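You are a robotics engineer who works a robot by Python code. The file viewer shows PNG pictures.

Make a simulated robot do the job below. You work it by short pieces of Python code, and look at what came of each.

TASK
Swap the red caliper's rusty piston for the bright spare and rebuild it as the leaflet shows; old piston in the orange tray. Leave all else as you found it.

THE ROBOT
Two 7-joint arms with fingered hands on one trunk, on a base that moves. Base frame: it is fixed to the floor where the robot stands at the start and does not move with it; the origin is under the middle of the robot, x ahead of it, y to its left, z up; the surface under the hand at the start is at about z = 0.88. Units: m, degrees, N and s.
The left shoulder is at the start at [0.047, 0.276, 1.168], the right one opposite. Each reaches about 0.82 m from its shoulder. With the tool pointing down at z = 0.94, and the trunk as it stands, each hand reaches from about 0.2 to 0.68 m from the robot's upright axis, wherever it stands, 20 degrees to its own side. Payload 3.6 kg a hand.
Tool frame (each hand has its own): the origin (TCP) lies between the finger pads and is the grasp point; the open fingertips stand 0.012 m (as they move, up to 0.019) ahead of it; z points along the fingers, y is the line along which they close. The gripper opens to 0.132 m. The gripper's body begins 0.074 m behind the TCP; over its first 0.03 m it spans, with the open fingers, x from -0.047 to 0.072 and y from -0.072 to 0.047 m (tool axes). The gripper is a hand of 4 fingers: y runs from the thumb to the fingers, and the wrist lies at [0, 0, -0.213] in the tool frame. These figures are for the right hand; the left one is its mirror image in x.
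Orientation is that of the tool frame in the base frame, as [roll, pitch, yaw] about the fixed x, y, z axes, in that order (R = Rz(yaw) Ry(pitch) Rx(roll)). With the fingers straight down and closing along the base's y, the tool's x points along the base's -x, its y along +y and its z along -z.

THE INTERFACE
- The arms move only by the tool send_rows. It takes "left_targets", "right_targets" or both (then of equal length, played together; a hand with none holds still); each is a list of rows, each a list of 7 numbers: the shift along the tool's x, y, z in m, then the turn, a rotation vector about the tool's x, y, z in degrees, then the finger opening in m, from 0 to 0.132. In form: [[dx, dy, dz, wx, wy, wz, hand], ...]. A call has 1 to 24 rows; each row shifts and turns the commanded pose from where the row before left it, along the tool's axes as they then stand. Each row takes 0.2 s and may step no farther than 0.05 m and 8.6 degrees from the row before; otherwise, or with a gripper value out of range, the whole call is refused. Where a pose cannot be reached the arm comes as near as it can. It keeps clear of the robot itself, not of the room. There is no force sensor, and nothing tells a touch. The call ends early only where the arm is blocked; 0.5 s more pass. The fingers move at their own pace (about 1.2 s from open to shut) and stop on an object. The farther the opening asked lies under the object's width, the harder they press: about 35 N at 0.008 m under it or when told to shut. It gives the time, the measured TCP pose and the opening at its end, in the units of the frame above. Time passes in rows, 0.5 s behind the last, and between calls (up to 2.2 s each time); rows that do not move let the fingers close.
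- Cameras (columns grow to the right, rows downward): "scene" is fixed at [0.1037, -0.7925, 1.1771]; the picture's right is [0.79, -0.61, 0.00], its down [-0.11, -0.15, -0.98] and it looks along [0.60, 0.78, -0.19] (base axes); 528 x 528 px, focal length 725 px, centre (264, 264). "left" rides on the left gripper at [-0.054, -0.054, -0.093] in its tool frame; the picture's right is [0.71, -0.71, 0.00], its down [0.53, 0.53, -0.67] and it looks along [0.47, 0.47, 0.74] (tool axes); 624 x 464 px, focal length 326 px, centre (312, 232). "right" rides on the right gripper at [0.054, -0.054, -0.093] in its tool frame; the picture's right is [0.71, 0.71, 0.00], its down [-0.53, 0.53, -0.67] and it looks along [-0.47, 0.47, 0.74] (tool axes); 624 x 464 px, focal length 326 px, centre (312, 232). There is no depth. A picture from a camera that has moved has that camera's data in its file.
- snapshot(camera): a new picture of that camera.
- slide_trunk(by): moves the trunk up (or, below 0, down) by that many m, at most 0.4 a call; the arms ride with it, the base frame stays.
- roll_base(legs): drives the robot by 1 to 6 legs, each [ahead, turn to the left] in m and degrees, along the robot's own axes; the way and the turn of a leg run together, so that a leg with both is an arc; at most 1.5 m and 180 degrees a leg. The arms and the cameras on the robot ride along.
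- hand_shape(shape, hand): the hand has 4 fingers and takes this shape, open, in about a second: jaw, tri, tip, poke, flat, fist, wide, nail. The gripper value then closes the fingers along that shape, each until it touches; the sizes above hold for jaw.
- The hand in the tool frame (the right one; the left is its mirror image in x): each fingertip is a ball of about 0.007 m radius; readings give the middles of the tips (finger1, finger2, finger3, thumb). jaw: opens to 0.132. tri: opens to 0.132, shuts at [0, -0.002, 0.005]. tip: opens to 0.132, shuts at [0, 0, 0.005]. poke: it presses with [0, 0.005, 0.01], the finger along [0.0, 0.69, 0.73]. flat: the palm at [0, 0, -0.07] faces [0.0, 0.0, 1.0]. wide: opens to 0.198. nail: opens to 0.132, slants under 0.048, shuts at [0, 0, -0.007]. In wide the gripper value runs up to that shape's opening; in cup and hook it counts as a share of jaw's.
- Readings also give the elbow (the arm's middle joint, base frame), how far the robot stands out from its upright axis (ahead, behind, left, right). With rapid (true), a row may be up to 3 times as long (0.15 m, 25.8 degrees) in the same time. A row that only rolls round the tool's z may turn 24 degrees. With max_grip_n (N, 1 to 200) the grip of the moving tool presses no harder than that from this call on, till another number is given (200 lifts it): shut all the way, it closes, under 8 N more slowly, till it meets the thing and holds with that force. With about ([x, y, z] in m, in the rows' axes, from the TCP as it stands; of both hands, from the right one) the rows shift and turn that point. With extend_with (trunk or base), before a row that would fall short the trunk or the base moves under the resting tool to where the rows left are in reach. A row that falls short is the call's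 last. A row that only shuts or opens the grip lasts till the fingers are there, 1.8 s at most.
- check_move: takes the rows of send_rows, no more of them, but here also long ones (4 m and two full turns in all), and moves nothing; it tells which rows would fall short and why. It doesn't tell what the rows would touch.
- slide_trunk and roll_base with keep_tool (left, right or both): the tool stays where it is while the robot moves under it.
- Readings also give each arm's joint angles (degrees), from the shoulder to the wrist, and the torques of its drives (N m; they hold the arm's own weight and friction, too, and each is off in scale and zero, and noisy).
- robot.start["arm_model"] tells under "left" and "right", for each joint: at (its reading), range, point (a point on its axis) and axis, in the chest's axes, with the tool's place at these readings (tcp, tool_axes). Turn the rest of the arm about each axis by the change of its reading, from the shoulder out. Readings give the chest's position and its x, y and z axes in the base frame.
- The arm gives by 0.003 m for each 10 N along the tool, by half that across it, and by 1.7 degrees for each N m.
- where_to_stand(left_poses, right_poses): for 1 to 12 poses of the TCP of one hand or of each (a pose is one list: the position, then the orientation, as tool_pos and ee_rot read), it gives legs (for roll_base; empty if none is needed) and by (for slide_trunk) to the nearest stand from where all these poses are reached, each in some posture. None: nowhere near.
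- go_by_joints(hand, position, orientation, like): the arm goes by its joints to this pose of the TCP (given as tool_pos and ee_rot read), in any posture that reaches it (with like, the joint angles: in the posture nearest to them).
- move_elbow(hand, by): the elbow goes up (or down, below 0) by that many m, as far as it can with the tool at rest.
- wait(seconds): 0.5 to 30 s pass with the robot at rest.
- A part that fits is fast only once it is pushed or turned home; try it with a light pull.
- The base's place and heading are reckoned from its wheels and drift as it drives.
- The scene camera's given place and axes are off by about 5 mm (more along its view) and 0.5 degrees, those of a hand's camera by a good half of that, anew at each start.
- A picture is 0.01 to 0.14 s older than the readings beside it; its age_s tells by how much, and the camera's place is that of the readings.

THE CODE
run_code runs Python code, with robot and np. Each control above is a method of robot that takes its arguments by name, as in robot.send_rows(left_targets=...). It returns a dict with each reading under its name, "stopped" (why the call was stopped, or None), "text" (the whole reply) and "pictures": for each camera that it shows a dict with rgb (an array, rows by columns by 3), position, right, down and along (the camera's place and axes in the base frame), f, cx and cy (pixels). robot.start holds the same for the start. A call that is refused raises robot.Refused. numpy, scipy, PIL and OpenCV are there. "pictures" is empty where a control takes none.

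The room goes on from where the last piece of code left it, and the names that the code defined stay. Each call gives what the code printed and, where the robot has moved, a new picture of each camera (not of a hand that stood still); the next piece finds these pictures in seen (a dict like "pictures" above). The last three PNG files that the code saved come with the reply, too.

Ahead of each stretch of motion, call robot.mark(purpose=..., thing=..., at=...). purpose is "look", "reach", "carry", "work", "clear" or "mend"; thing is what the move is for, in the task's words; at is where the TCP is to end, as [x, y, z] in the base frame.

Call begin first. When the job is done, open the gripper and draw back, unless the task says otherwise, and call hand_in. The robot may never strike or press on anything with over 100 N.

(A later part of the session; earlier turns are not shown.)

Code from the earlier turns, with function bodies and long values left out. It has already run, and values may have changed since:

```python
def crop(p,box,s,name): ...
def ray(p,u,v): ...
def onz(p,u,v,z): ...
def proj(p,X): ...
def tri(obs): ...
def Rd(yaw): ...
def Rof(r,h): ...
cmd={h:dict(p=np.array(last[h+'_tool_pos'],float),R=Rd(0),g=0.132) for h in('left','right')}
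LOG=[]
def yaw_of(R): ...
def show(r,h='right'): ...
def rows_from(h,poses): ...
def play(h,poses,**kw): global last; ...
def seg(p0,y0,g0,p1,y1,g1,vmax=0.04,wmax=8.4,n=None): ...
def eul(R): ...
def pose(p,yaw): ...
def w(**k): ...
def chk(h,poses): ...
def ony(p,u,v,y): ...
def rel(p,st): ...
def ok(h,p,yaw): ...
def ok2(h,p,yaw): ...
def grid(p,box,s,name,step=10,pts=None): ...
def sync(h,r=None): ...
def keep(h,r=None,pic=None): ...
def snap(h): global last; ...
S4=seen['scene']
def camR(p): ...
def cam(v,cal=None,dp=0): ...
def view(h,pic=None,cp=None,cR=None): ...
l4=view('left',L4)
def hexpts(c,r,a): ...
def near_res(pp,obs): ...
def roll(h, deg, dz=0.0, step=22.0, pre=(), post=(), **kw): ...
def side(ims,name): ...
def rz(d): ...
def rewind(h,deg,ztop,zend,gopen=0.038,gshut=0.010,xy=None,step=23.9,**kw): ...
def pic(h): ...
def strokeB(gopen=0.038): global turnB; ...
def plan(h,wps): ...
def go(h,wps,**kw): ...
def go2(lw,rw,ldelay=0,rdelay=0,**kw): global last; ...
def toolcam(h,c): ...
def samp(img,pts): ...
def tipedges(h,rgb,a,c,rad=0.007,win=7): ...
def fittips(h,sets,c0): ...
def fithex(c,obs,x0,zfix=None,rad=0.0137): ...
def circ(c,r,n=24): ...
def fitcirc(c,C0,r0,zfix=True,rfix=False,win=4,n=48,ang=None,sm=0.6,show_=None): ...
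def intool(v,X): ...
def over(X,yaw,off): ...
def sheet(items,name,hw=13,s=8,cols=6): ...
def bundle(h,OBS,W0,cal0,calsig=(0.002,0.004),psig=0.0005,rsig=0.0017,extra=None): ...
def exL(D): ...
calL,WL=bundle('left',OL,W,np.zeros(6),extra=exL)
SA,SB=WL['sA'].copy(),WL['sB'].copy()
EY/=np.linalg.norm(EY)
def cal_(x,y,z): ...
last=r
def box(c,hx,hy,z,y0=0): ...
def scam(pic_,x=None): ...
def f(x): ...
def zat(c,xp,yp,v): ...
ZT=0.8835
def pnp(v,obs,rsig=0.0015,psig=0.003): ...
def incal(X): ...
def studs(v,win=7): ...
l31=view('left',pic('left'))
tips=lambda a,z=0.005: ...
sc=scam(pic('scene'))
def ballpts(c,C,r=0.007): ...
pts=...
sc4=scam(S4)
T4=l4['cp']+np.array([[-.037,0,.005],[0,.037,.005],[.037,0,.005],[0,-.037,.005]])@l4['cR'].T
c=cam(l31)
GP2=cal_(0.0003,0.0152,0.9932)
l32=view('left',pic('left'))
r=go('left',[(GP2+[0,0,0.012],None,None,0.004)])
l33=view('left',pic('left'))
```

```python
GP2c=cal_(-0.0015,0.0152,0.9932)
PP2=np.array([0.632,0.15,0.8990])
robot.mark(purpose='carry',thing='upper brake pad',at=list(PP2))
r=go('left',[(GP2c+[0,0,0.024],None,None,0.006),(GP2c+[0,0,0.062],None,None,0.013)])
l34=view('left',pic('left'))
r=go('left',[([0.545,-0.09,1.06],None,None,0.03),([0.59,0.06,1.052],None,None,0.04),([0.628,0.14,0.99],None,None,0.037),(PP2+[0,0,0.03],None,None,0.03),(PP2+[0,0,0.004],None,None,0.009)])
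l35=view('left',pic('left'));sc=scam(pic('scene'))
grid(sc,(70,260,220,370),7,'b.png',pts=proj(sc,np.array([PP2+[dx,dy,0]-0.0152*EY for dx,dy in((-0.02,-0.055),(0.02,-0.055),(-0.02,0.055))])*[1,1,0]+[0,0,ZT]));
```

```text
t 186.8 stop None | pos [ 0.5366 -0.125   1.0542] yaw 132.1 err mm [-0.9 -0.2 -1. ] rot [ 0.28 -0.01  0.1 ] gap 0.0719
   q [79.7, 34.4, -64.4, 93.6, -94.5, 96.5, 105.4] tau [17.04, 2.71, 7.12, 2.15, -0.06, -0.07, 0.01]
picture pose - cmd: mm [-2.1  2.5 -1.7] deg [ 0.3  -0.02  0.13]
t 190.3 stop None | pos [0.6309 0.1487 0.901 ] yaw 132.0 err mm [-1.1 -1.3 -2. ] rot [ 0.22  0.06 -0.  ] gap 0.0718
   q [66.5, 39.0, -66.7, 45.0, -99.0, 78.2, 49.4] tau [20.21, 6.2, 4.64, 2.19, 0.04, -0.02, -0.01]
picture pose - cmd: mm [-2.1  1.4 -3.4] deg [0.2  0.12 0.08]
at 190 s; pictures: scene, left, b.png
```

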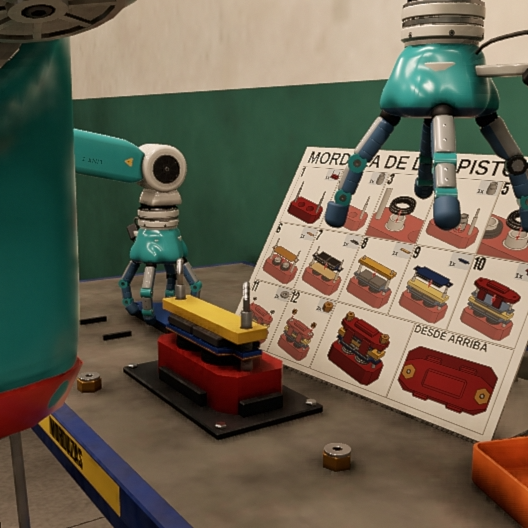

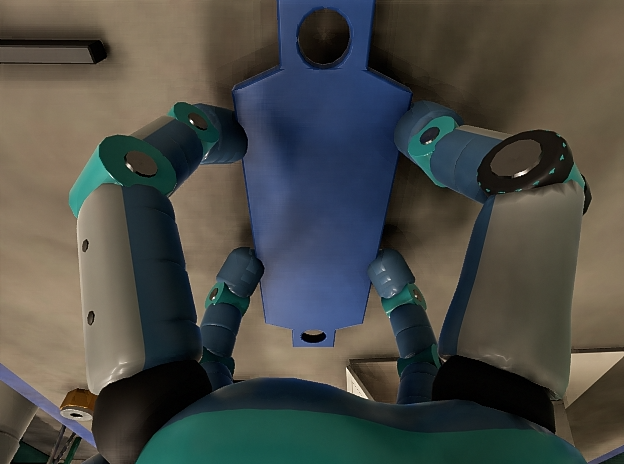

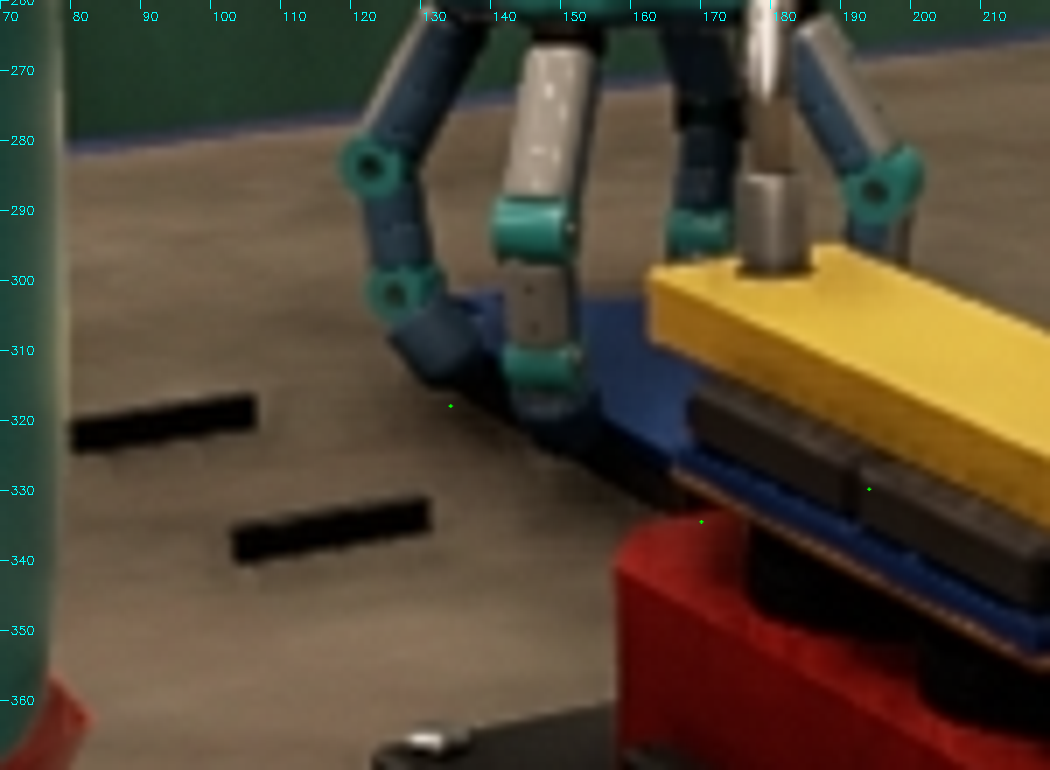

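```python
PP2[2]=0.8988
r=go('left',[(PP2,None,None,0.002)])
l36=view('left',pic('left'))
robot.mark(purpose='clear',thing='upper brake pad',at=list(PP2+[0,0,0.03]))
r=go('left',[(None,None,0.092),(PP2+[0,0,0.025],None,None,0.012)])
l37=view('left',pic('left'))
robot.mark(purpose='reach',thing='yellow spacer',at=list(cal_(0,0.016,0.978)))
r=go('left',[([0.61,0.10,1.01],None,0.085),([0.56,-0.03,1.055],None,0.075),(cal_(0,0.016,1.045),None,0.068,0.03),(cal_(0,0.016,1.0),None,None,0.015)])
l38=view('left',pic('left'))
side([grid(l36,(200,0,430,350),2.5,None),grid(l37,(200,0,430,350),2.5,None)],'a.png');grid(l38,(190,0,440,360),3,'b.png',pts=proj(cam(l38),np.r_[box(0,0.0155,0.09,0.976),[SA,SB]]));
```

```text
t 191.4 stop None | pos [0.632  0.1492 0.8987] yaw 132.0 err mm [ 0.  -0.8 -0.1] rot [ 0.13 -0.15  0.  ] gap 0.0716
   q [66.4, 38.6, -66.7, 44.2, -99.0, 77.8, 48.9] tau [17.76, 5.78, 3.77, 2.77, 0.12, 0.17, 0.06]
picture pose - cmd: mm [-0.7  1.3  0.1] deg [ 0.03 -0.17 -0.01]
t 193.6 stop None | pos [0.6311 0.1502 0.9233] yaw 132.1 err mm [-0.9  0.2 -0.5] rot [ 0.21 -0.08  0.1 ] gap 0.0921
   q [67.9, 40.8, -66.4, 47.4, -98.4, 80.3, 50.5] tau [17.63, 5.05, 3.7, 1.88, 0.08, 0.04, -0.06]
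picture pose - cmd: mm [-0.9  1.4 -1.9] deg [0.1  0.01 0.06]
t 196.7 stop None | pos [ 0.5387 -0.1238  0.9978] yaw 132.0 err mm [-0.4  0.3 -2.2] rot [ 0.21 -0.08 -0.  ] gap 0.0672
   q [73.6, 32.1, -66.8, 91.7, -101.0, 92.2, 103.6] tau [15.25, 2.89, 5.05, 2.33, -0.03, -0.03, 0.04]
picture pose - cmd: mm [-0.4  1.3 -3.1] deg [-0.06  0.04  0.11]
at 197 s; pictures: scene, left, a.png, b.png
```

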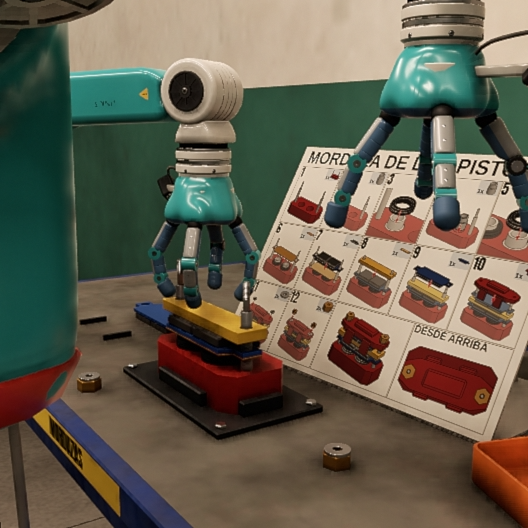

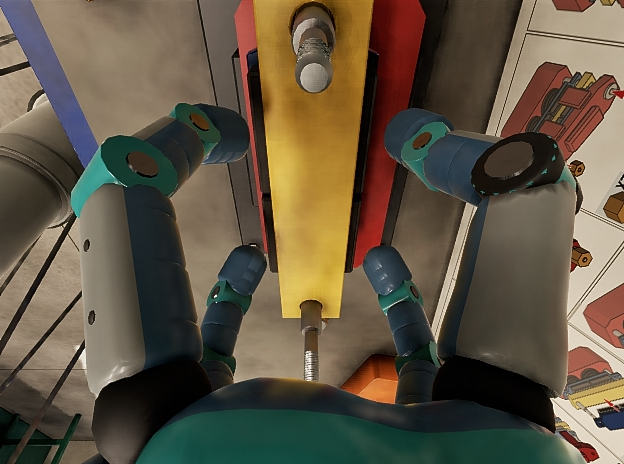

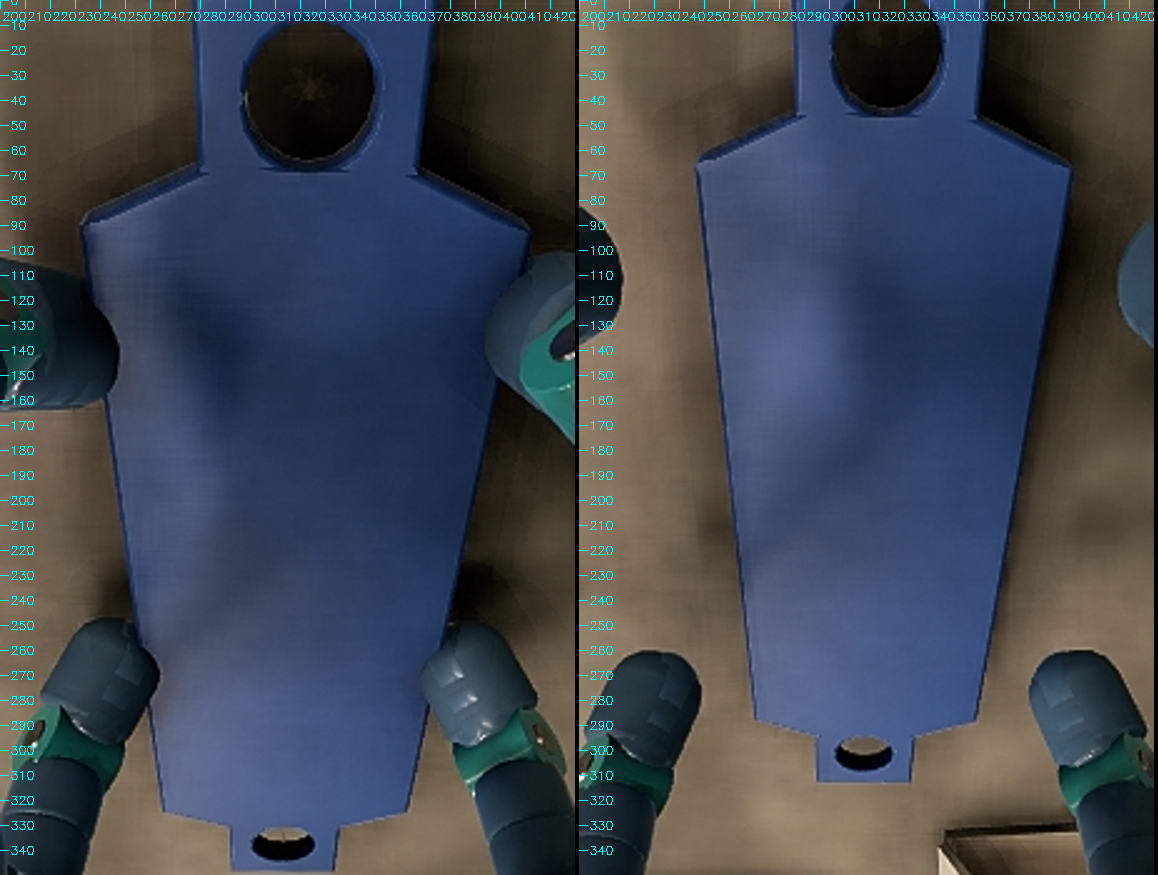

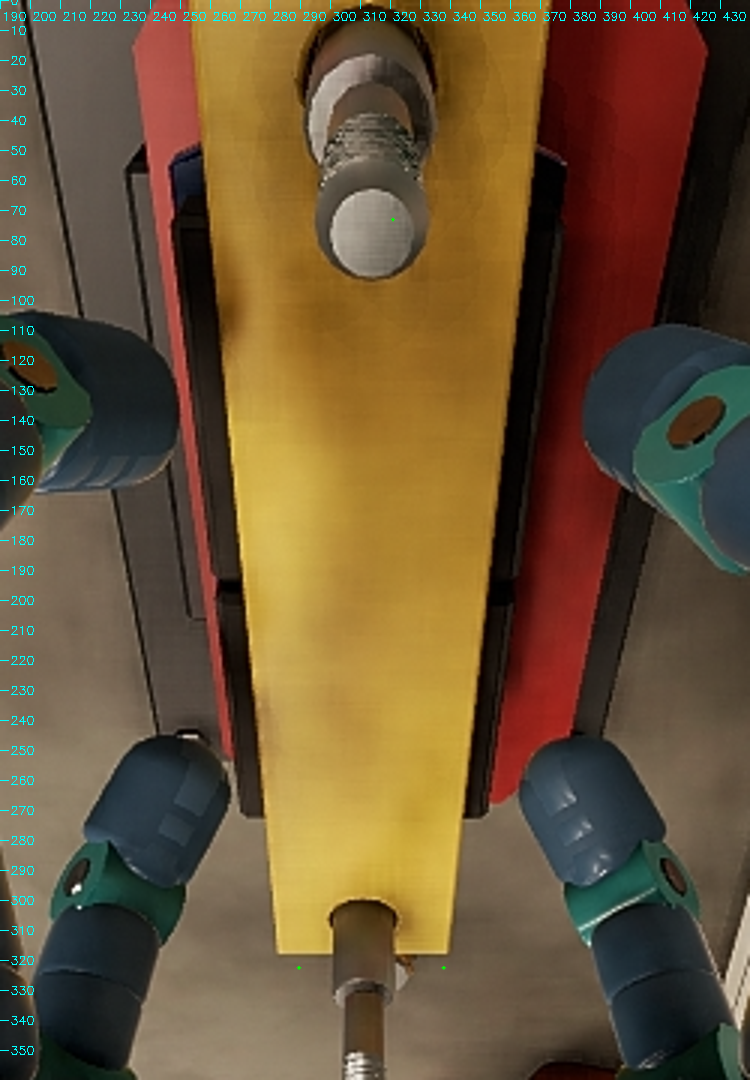

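```python
GS=cal_(-0.0012,0.0153,0.9778)
r=go('left',[(GS+[0,0,0.008],None,0.072,0.008),(GS,None,None,0.004),(None,None,0.048)],max_grip_n=12);print(r['left_fingertips'])
l39=view('left',pic('left'))
robot.mark(purpose='carry',thing='yellow spacer',at=[0.633,0.15,0.911])
r=go('left',[(GS+[0,0,0.012],None,None,0.004)]);print(r['left_fingertips'])
l40=view('left',pic('left'))
side([grid(l39,(200,0,430,370),2.5,None),grid(l40,(200,0,430,370),2.5,None)],'a.png');grid(pic('scene'),(140,250,290,370),6,'b.png');
```

```text
t 199.3 stop None | pos [ 0.5373 -0.1233  0.9749] yaw 132.1 err mm [-0.5  1.4 -2.9] rot [ 0.21 -0.08  0.1 ] gap 0.0523
   q [71.8, 31.3, -68.3, 90.9, -103.0, 90.3, 103.4] tau [15.07, 2.5, 5.81, 2.52, -0.01, -0.01, 0.03]
[[-0.0317, -0.0004, 0.0056], [-0.0002, 0.031, 0.0034], [0.0311, -0.0004, 0.004], [-0.0003, -0.0305, 0.0034]]
picture pose - cmd: mm [-1.5  1.4 -3.5] deg [0.1  0.02 0.01]
t 200.2 stop None | pos [ 0.5372 -0.1238  0.9874] yaw 132.0 err mm [-0.6  0.9 -2.4] rot [ 0.21 -0.08 -0.  ] gap 0.0523
   q [72.8, 31.9, -67.5, 91.7, -101.9, 91.4, 103.7] tau [15.76, 3.05, 6.08, 3.24, 0.06, 0.09, 0.12]
[[-0.0317, -0.0004, 0.0056], [-0.0002, 0.031, 0.0034], [0.0311, -0.0004, 0.004], [-0.0003, -0.0305, 0.0034]]
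picture pose - cmd: mm [-0.6  0.8 -1.7] deg [ 0.1  -0.08  0.06]
at 200 s; pictures: scene, left, a.png, b.png
```

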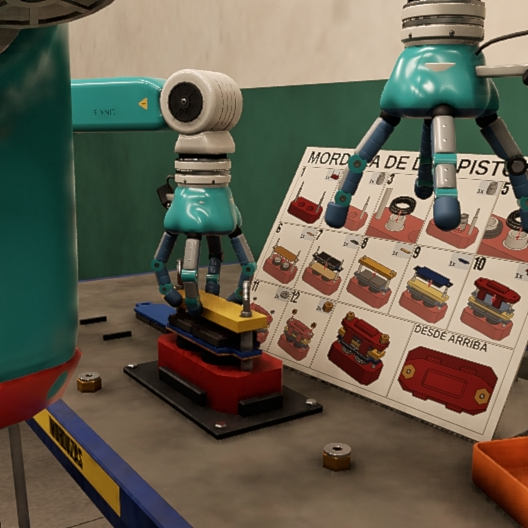

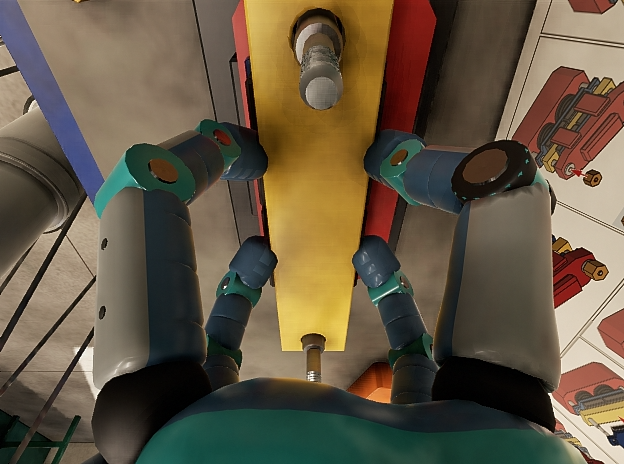

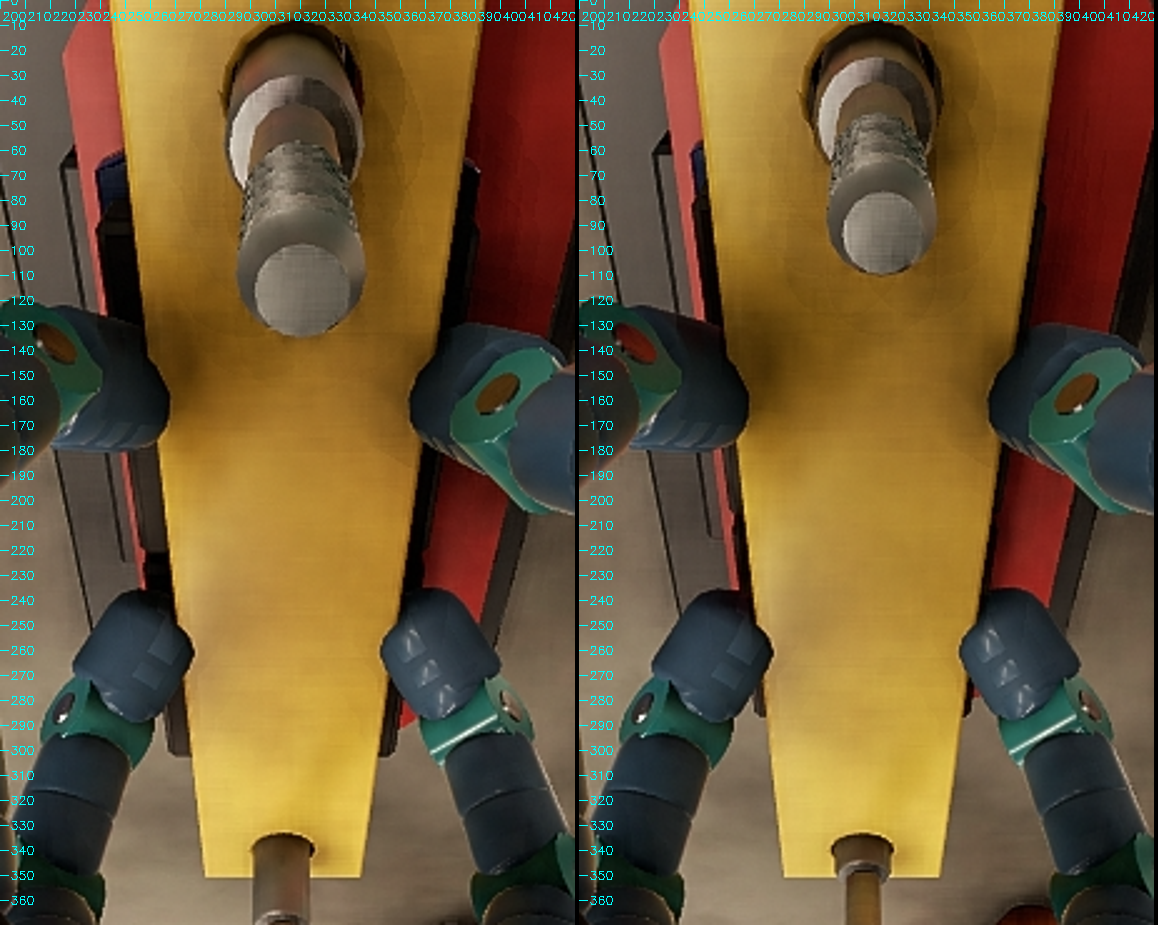

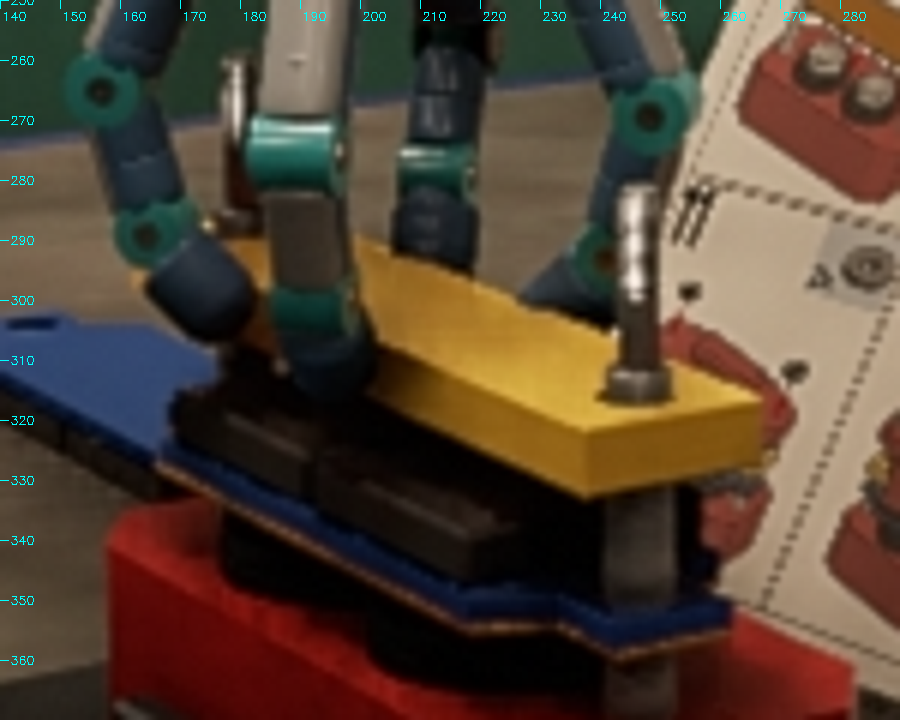

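```python
PS=np.array([0.6332,0.15,0.9100])
robot.mark(purpose='carry',thing='yellow spacer',at=list(PS))
r=go('left',[(GS+[0,0,0.032],None,None,0.007),(GS+[0,0,0.07],None,None,0.013),([0.548,-0.09,1.053],None,None,0.03),([0.59,0.06,1.05],None,None,0.04),([0.63,0.14,0.995],None,None,0.037),(PS+[0,0,0.03],None,None,0.03),(PS+[0,0,0.005],None,None,0.009)])
l41=view('left',pic('left'))
r=go('left',[(PS,None,None,0.0025)])
l42=view('left',pic('left'))
side([grid(l41,(200,0,430,370),2.5,None),grid(l42,(200,0,430,370),2.5,None)],'a.png');grid(pic('scene'),(110,270,200,350),9,'b.png');
```

```text
t 204.7 stop None | pos [0.6325 0.1496 0.9132] yaw 132.1 err mm [-0.7 -0.4 -1.8] rot [ 0.21 -0.08  0.1 ] gap 0.0523
   q [66.7, 39.1, -65.6, 45.2, -99.6, 79.2, 49.4] tau [16.85, 5.26, 3.84, 2.86, -0.06, -0.08, 0.1]
picture pose - cmd: mm [-1.4  0.9 -3.1] deg [-0.    0.01  0.07]
t 205.6 stop None | pos [0.6328 0.1504 0.9099] yaw 132.1 err mm [-0.4  0.4 -0.1] rot [ 0.21 -0.08  0.1 ] gap 0.0523
   q [66.5, 38.6, -65.7, 44.1, -99.7, 78.7, 48.8] tau [15.9, 4.16, 3.25, 2.8, -0.09, -0.19, 0.09]
picture pose - cmd: mm [-1.7  0.2 -0.9] deg [ 0.08  0.01 -0.  ]
at 206 s; pictures: scene, left, a.png, b.png
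```

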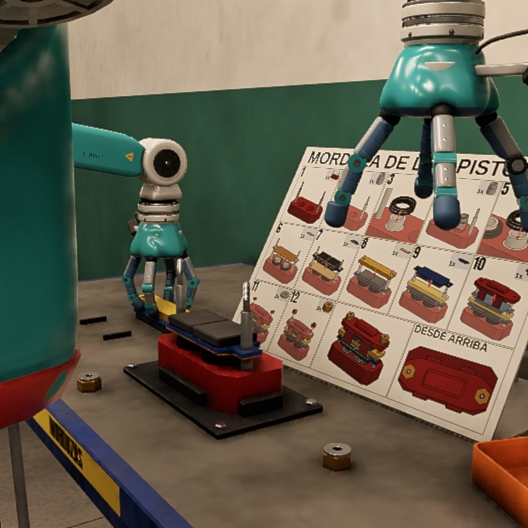

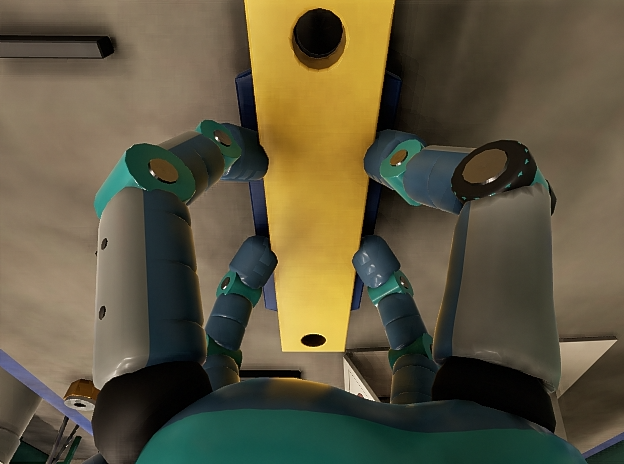

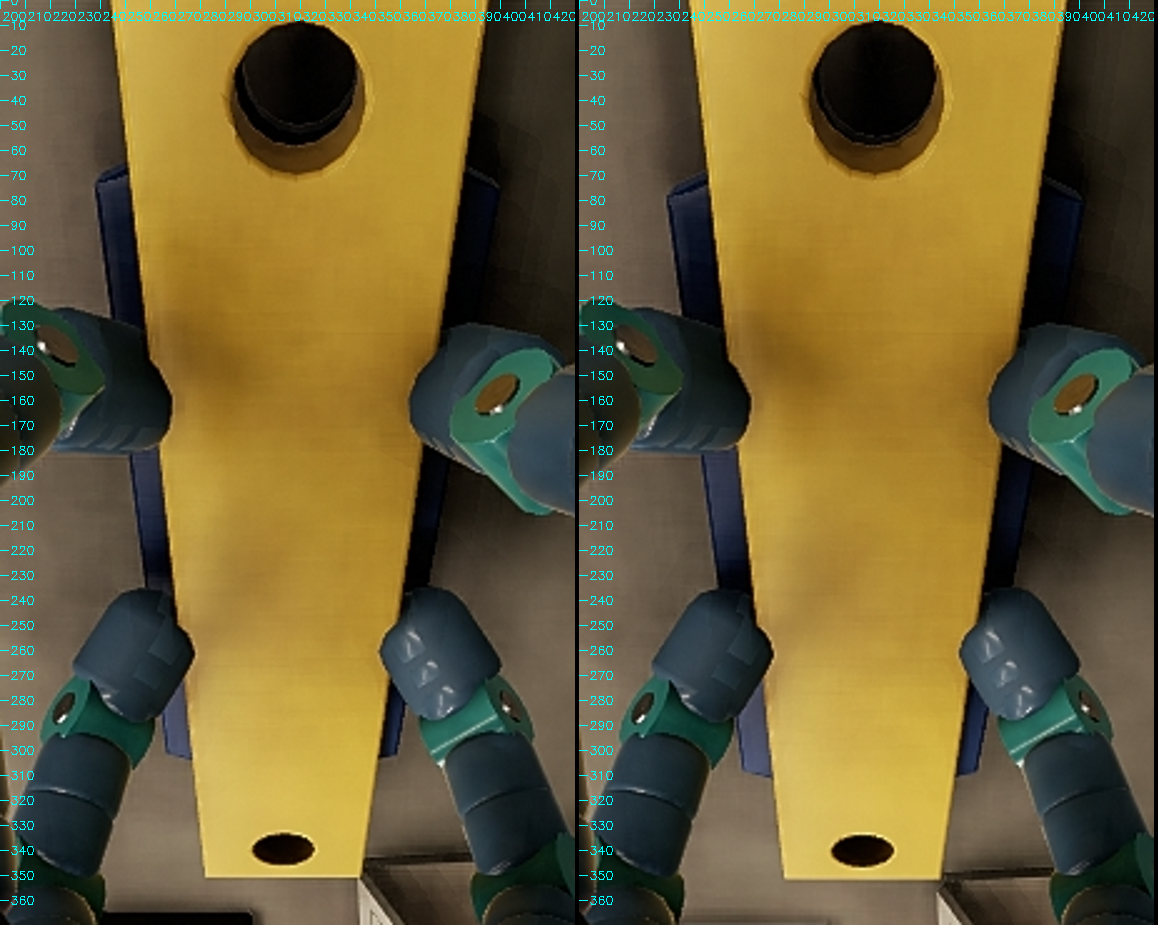

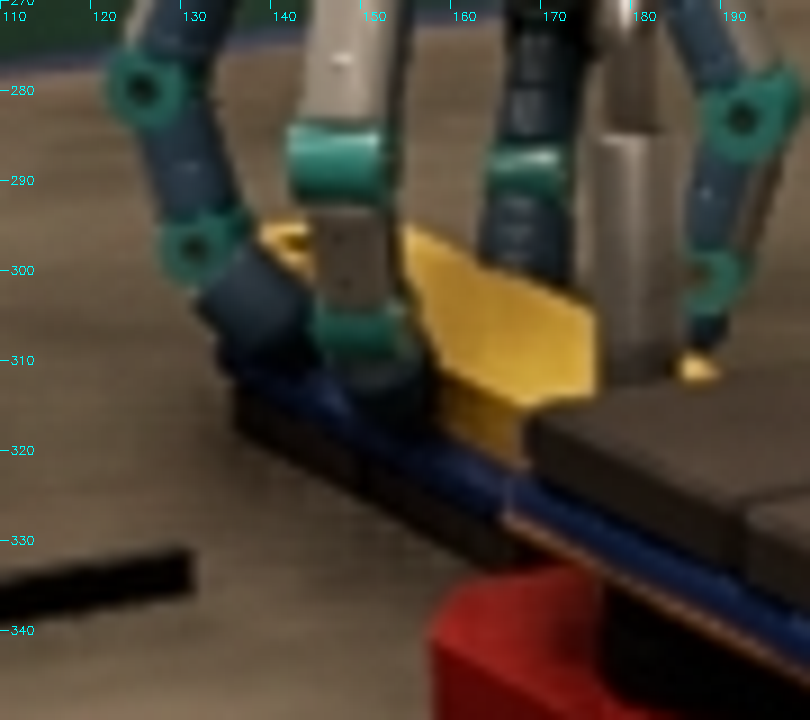

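```python
robot.mark(purpose='clear',thing='yellow spacer',at=list(PS+[0,0,0.03]))
r=go('left',[(None,None,0.072),(PS+[0,0,0.025],None,None,0.012)])
l43=view('left',pic('left'))
robot.mark(purpose='reach',thing='lower brake pad',at=list(cal_(0,0.0155,0.965)))
r=go('left',[([0.61,0.10,1.01],None,0.08),([0.56,-0.03,1.055],None,0.09),(cal_(-0.0008,0.0155,1.04),None,0.092,0.03),(cal_(-0.0008,0.0155,0.988),None,None,0.015)])
l44=view('left',pic('left'))
grid(l44,(190,0,440,370),3,'b.png',pts=proj(cam(l44),np.r_[box(0,0.0235,0.055,0.965),box(0,0.0257,0.059,0.953),[SA,SB]]));
```

```text
t 207.6 stop None | pos [0.6323 0.1499 0.9341] yaw 132.1 err mm [-0.9 -0.1 -0.9] rot [ 0.21 -0.08  0.1 ] gap 0.0722
   q [67.9, 40.9, -65.3, 47.9, -99.1, 81.2, 50.6] tau [16.83, 5.45, 4.02, 2.54, 0.03, 0.03, 0.0]
picture pose - cmd: mm [-1.4  1.6 -2.2] deg [ 0.07 -0.    0.02]
t 211.0 stop None | pos [ 0.5398 -0.1232  0.9855] yaw 132.1 err mm [ 1.6  1.4 -2.5] rot [ 0.21 -0.08  0.1 ] gap 0.0912
   q [73.2, 31.9, -68.5, 91.2, -101.5, 90.4, 103.5] tau [15.2, 2.59, 5.57, 3.0, -0.09, -0.01, 0.06]
picture pose - cmd: mm [-0.6  2.1 -4.3] deg [-0.05  0.11  0.14]
at 211 s; pictures: scene, left, b.png
```

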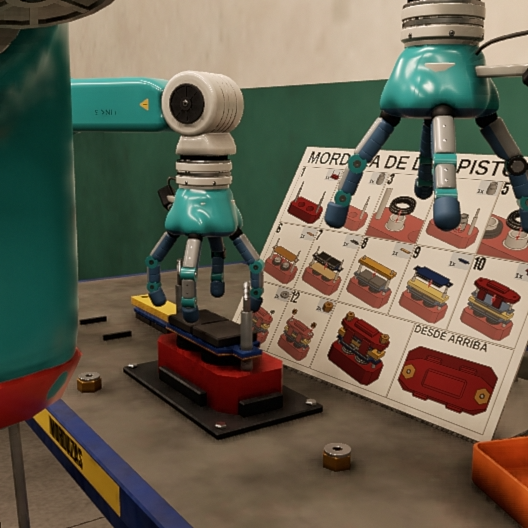

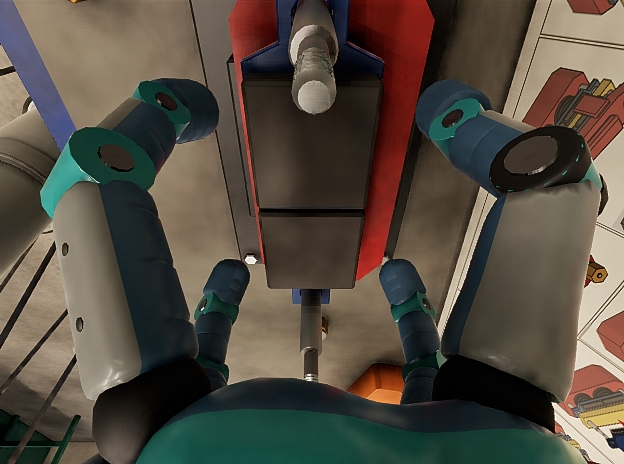

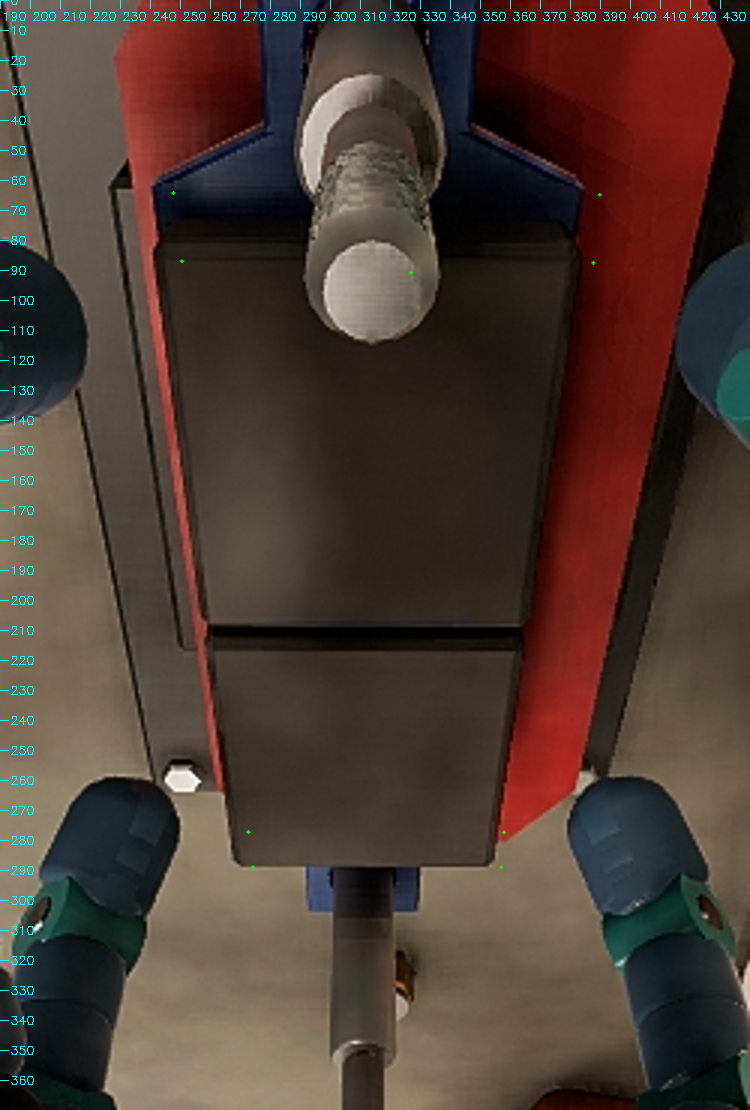

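```python
print([ (x['t'],x['robot x, y, heading'],x['chest position']) for x in LOG[-12:]])
GP1=cal_(-0.0024,0.0148,0.9660)
r=go('left',[(GP1+[0,0,0.008],None,0.092,0.008),(GP1,None,None,0.004)])
l45=view('left',pic('left'))
r=go('left',[(None,None,0.064)],max_grip_n=14);print(r['left_fingertips'])
l46=view('left',pic('left'))
robot.mark(purpose='carry',thing='lower brake pad',at=[0.455,0.14,0.90])
r=go('left',[(GP1+[0,0,0.012],None,None,0.004)]);print(r['left_fingertips'])
l47=view('left',pic('left'))
side([grid(v,(215,0,415,370),2.2,None) for v in (l45,l46,l47)],'a.png');grid(pic('scene'),(140,260,290,380),6,'b.png');
```

```text
[(185.1, [0.1087, -0.2926, 10.4], [0.1078, -0.2919, 1.2452]), (186.8, [0.1086, -0.2926, 10.4], [0.1078, -0.292, 1.2452]), (190.3, [0.1087, -0.2926, 10.4], [0.108, -0.2918, 1.2452]), (191.4, [0.1086, -0.2926, 10.4], [0.1079, -0.2918, 1.2452]), (193.6, [0.1086, -0.2926, 10.4], [0.1076, -0.292, 1.2452]), (196.7, [0.1086, -0.2926, 10.4], [0.1073, -0.2914, 1.251]), (199.3, [0.1086, -0.2926, 10.4], [0.1073, -0.2916, 1.251]), (200.2, [0.1086, -0.2926, 10.4], [0.1073, -0.2915, 1.251]), (204.7, [0.1087, -0.2926, 10.4], [0.1073, -0.2915, 1.251]), (205.6, [0.1086, -0.2926, 10.4], [0.107, -0.2916, 1.251]), (207.6, [0.1086, -0.2926, 10.4], [0.1072, -0.2916, 1.251]), (211.0, [0.1086, -0.2926, 10.4], [0.1073, -0.2916, 1.251])]
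t 212.2 stop None | pos [ 0.5382 -0.1253  0.9635] yaw 132.1 err mm [ 1.6 -0.1 -2.5] rot [ 0.21 -0.08  0.1 ] gap 0.0912
   q [71.5, 31.1, -69.9, 90.4, -103.4, 88.6, 103.4] tau [14.74, 2.69, 5.1, 3.07, -0.04, -0.05, 0.03]
picture pose - cmd: mm [-0.9  0.6 -2.8] deg [ 0.01 -0.02  0.09]
t 213.9 stop None | pos [ 0.5378 -0.1254  0.9631] yaw 132.1 err mm [ 1.2 -0.2 -2.9] rot [ 0.21 -0.08  0.1 ] gap 0.0689
   q [71.5, 31.1, -69.9, 90.5, -103.4, 88.6, 103.5] tau [16.15, 3.45, 6.05, 3.73, 0.05, 0.1, 0.09]
[[-0.0402, 0.0003, 0.0047], [-0.0001, 0.0402, 0.0047], [0.0413, 0.0, 0.0051], [-0.0002, -0.0424, 0.0049]]
picture pose - cmd: mm [-1.3  0.4 -3.2] deg [ 0.04 -0.02  0.08]
t 215.1 stop None | pos [ 0.5371 -0.1256  0.977 ] yaw 132.1 err mm [ 0.5 -0.4 -1. ] rot [0.29 0.13 0.1 ] gap 0.0689
   q [72.1, 31.5, -68.0, 91.5, -102.7, 90.9, 103.8] tau [18.87, 3.07, 6.8, 3.25, 0.05, -0.02, 0.1]
[[-0.0402, 0.0003, 0.0047], [-0.0001, 0.0402, 0.0047], [0.0413, 0.0, 0.0051], [0.0, -0.041, 0.005]]
picture pose - cmd: mm [-2.1  0.1 -1. ] deg [0.04 0.08 0.07]
at 215 s; pictures: scene, left, a.png, b.png
```

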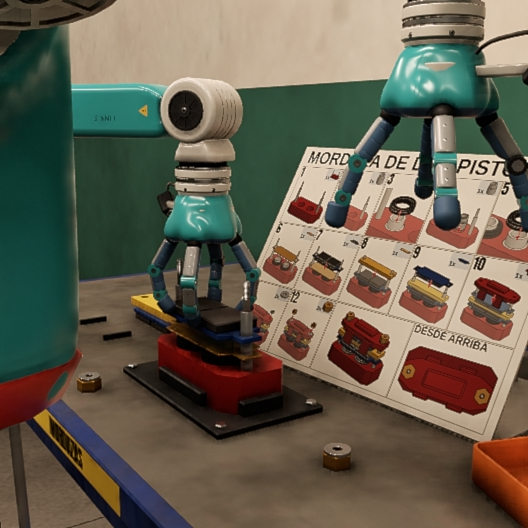

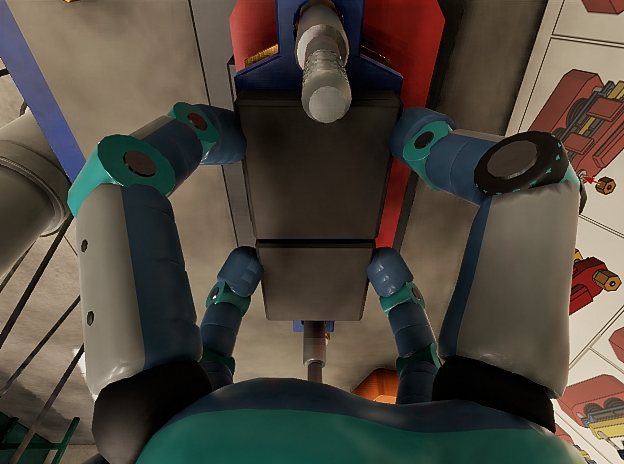

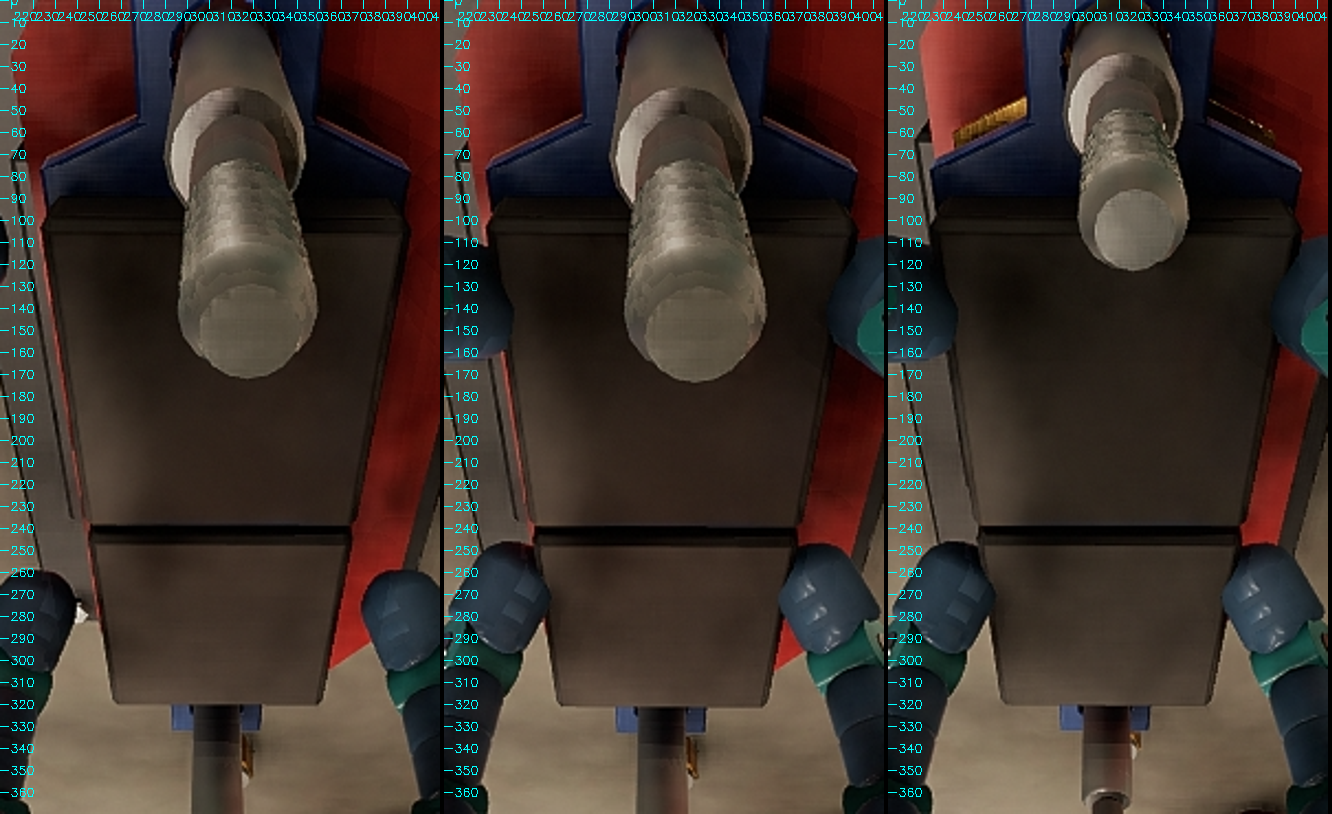

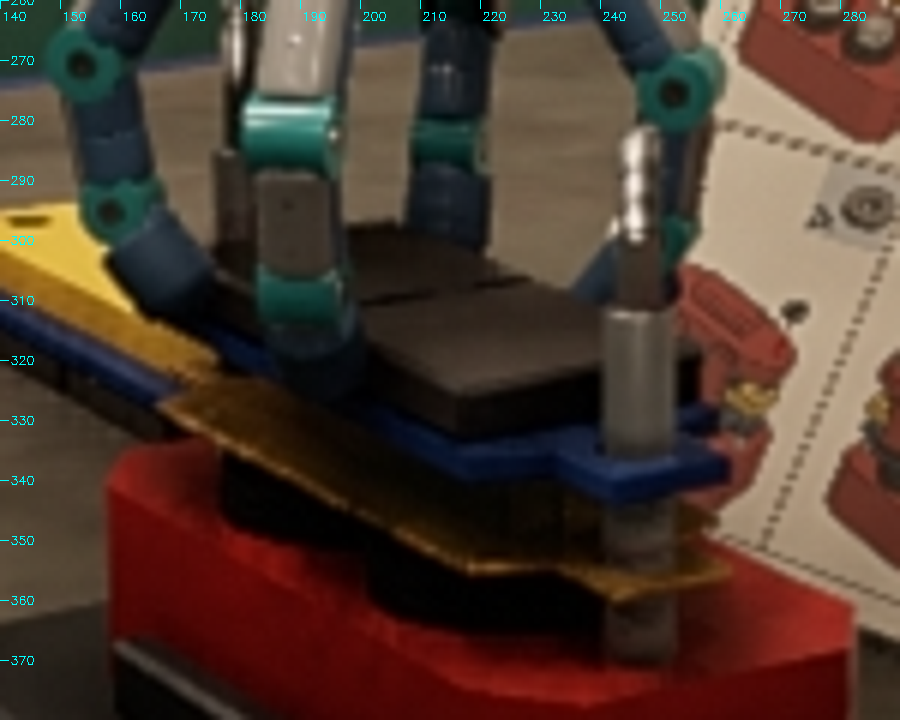

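```python
GP1c=cal_(-0.0018,0.0148,0.9660)
PP1=np.array([0.452,0.14,0.9000])
robot.mark(purpose='carry',thing='lower brake pad',at=list(PP1))
r=go('left',[(GP1c+[0,0,0.045],None,None,0.008),(GP1c+[0,0,0.085],None,None,0.014),([0.53,-0.09,1.056],None,None,0.03),([0.48,0.06,1.05],None,None,0.04),([0.455,0.13,0.99],None,None,0.037),(PP1+[0,0,0.03],None,None,0.03),(PP1+[0,0,0.005],None,None,0.009)])
r=go('left',[(PP1,None,None,0.0025)])
l48=view('left',pic('left'))
```

```text
t 220.2 stop None | pos [0.4515 0.142  0.904 ] yaw 132.0 err mm [-0.5  2.  -1. ] rot [ 0.36  0.05 -0.  ] gap 0.0688
   q [47.2, 69.4, -62.0, 104.9, -104.3, 76.5, 77.0] tau [12.82, 7.6, 6.62, 3.26, 0.08, -0.04, 0.04]
t 221.1 stop None | pos [0.4518 0.1394 0.8991] yaw 132.1 err mm [-0.2 -0.6 -0.9] rot [0.29 0.13 0.1 ] gap 0.0688
   q [46.9, 68.9, -62.2, 104.4, -104.8, 76.1, 77.0] tau [12.92, 7.11, 6.8, 3.34, 0.06, 0.0, 0.1]
picture pose - cmd: mm [-1.9 -0.5 -0.2] deg [ 0.11 -0.09  0.08]
at 221 s; pictures: scene, left
```

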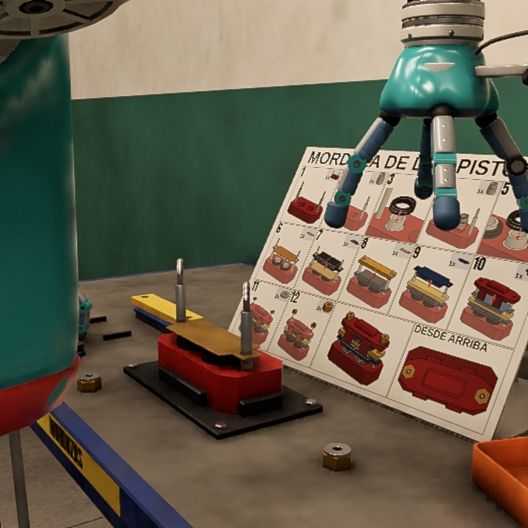

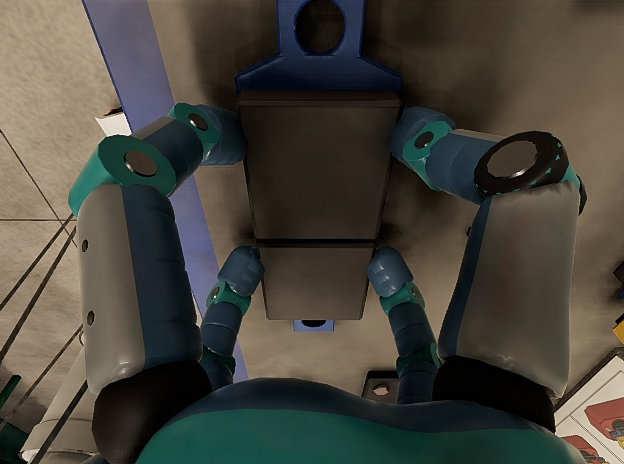

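```python
PP1[2]=0.8978
r=go('left',[(PP1,None,None,0.0025)])
l48=view('left',pic('left'))
```

```text
t 221.8 stop None | pos [0.4511 0.1386 0.8978] yaw 132.1 err mm [-0.9 -1.4  0. ] rot [ 0.28 -0.01  0.1 ] gap 0.0687
   q [46.8, 68.7, -62.3, 104.3, -105.0, 75.9, 77.0] tau [12.15, 6.92, 6.25, 3.01, 0.11, -0.2, 0.08]
picture pose - cmd: mm [-0.8  0.8 -0.8] deg [ 0.09 -0.03 -0.  ]
at 222 s; pictures: scene
```

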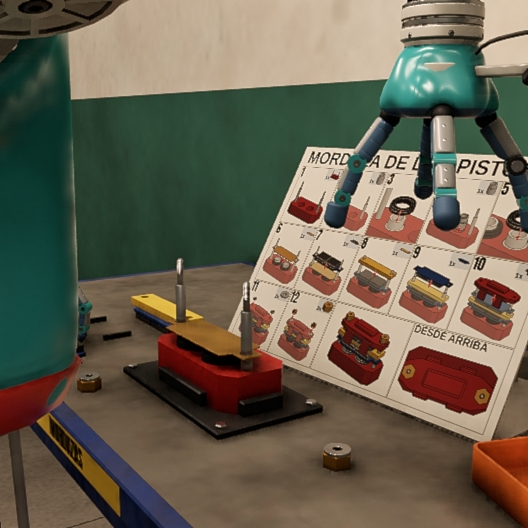

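```python
robot.mark(purpose='clear',thing='lower brake pad',at=list(PP1+[0,0,0.03]))
r=go('left',[(None,None,0.092),(PP1+[0,0,0.025],None,None,0.012)])
l49=view('left',pic('left'))
robot.mark(purpose='reach',thing='copper shim',at=list(cal_(0,0.013,0.952)))
r=go('left',[([0.47,0.09,1.01],None,0.094),([0.52,-0.04,1.055],None,0.096),(cal_(-0.0008,0.013,1.04),None,0.096,0.03),(cal_(-0.0008,0.013,0.975),None,None,0.016)])
l50=view('left',pic('left'))
grid(l50,(190,0,440,370),3,'b.png',pts=proj(cam(l50),np.r_[box(0,0.0257,0.059,0.948),[SA,SB]]));
sc=scam(pic('scene'))
grid(sc,(135,280,290,390),7,'a.png',pts=np.concatenate([ballpts(sc,C) for C in tips(0.055)]+[proj(sc,np.r_[box(0,0.0257,0.059,0.948),box(0,0.012,0.0835,0.948)])]));
```

```text
t 224.6 stop None | pos [0.4518 0.1399 0.9219] yaw 132.1 err mm [-0.2 -0.1 -0.9] rot [0.22 0.06 0.1 ] gap 0.0905
   q [48.4, 70.4, -60.9, 106.1, -102.7, 78.1, 77.2] tau [11.67, 6.19, 5.58, 2.57, 0.02, -0.05, 0.06]
picture pose - cmd: mm [-1.2  0.5 -1.7] deg [0.06 0.05 0.08]
t 228.1 stop None | pos [ 0.5381 -0.1261  0.9727] yaw 132.1 err mm [-0.   1.  -2.3] rot [0.22 0.06 0.1 ] gap 0.094
   q [72.2, 31.0, -68.2, 90.8, -102.8, 90.5, 103.6] tau [15.02, 3.08, 5.54, 3.16, -0.05, -0.04, 0.0]
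picture pose - cmd: mm [-0.3  0.7 -2.2] deg [ 0.08 -0.02  0.04]
at 228 s; pictures: scene, left, b.png, a.png
```

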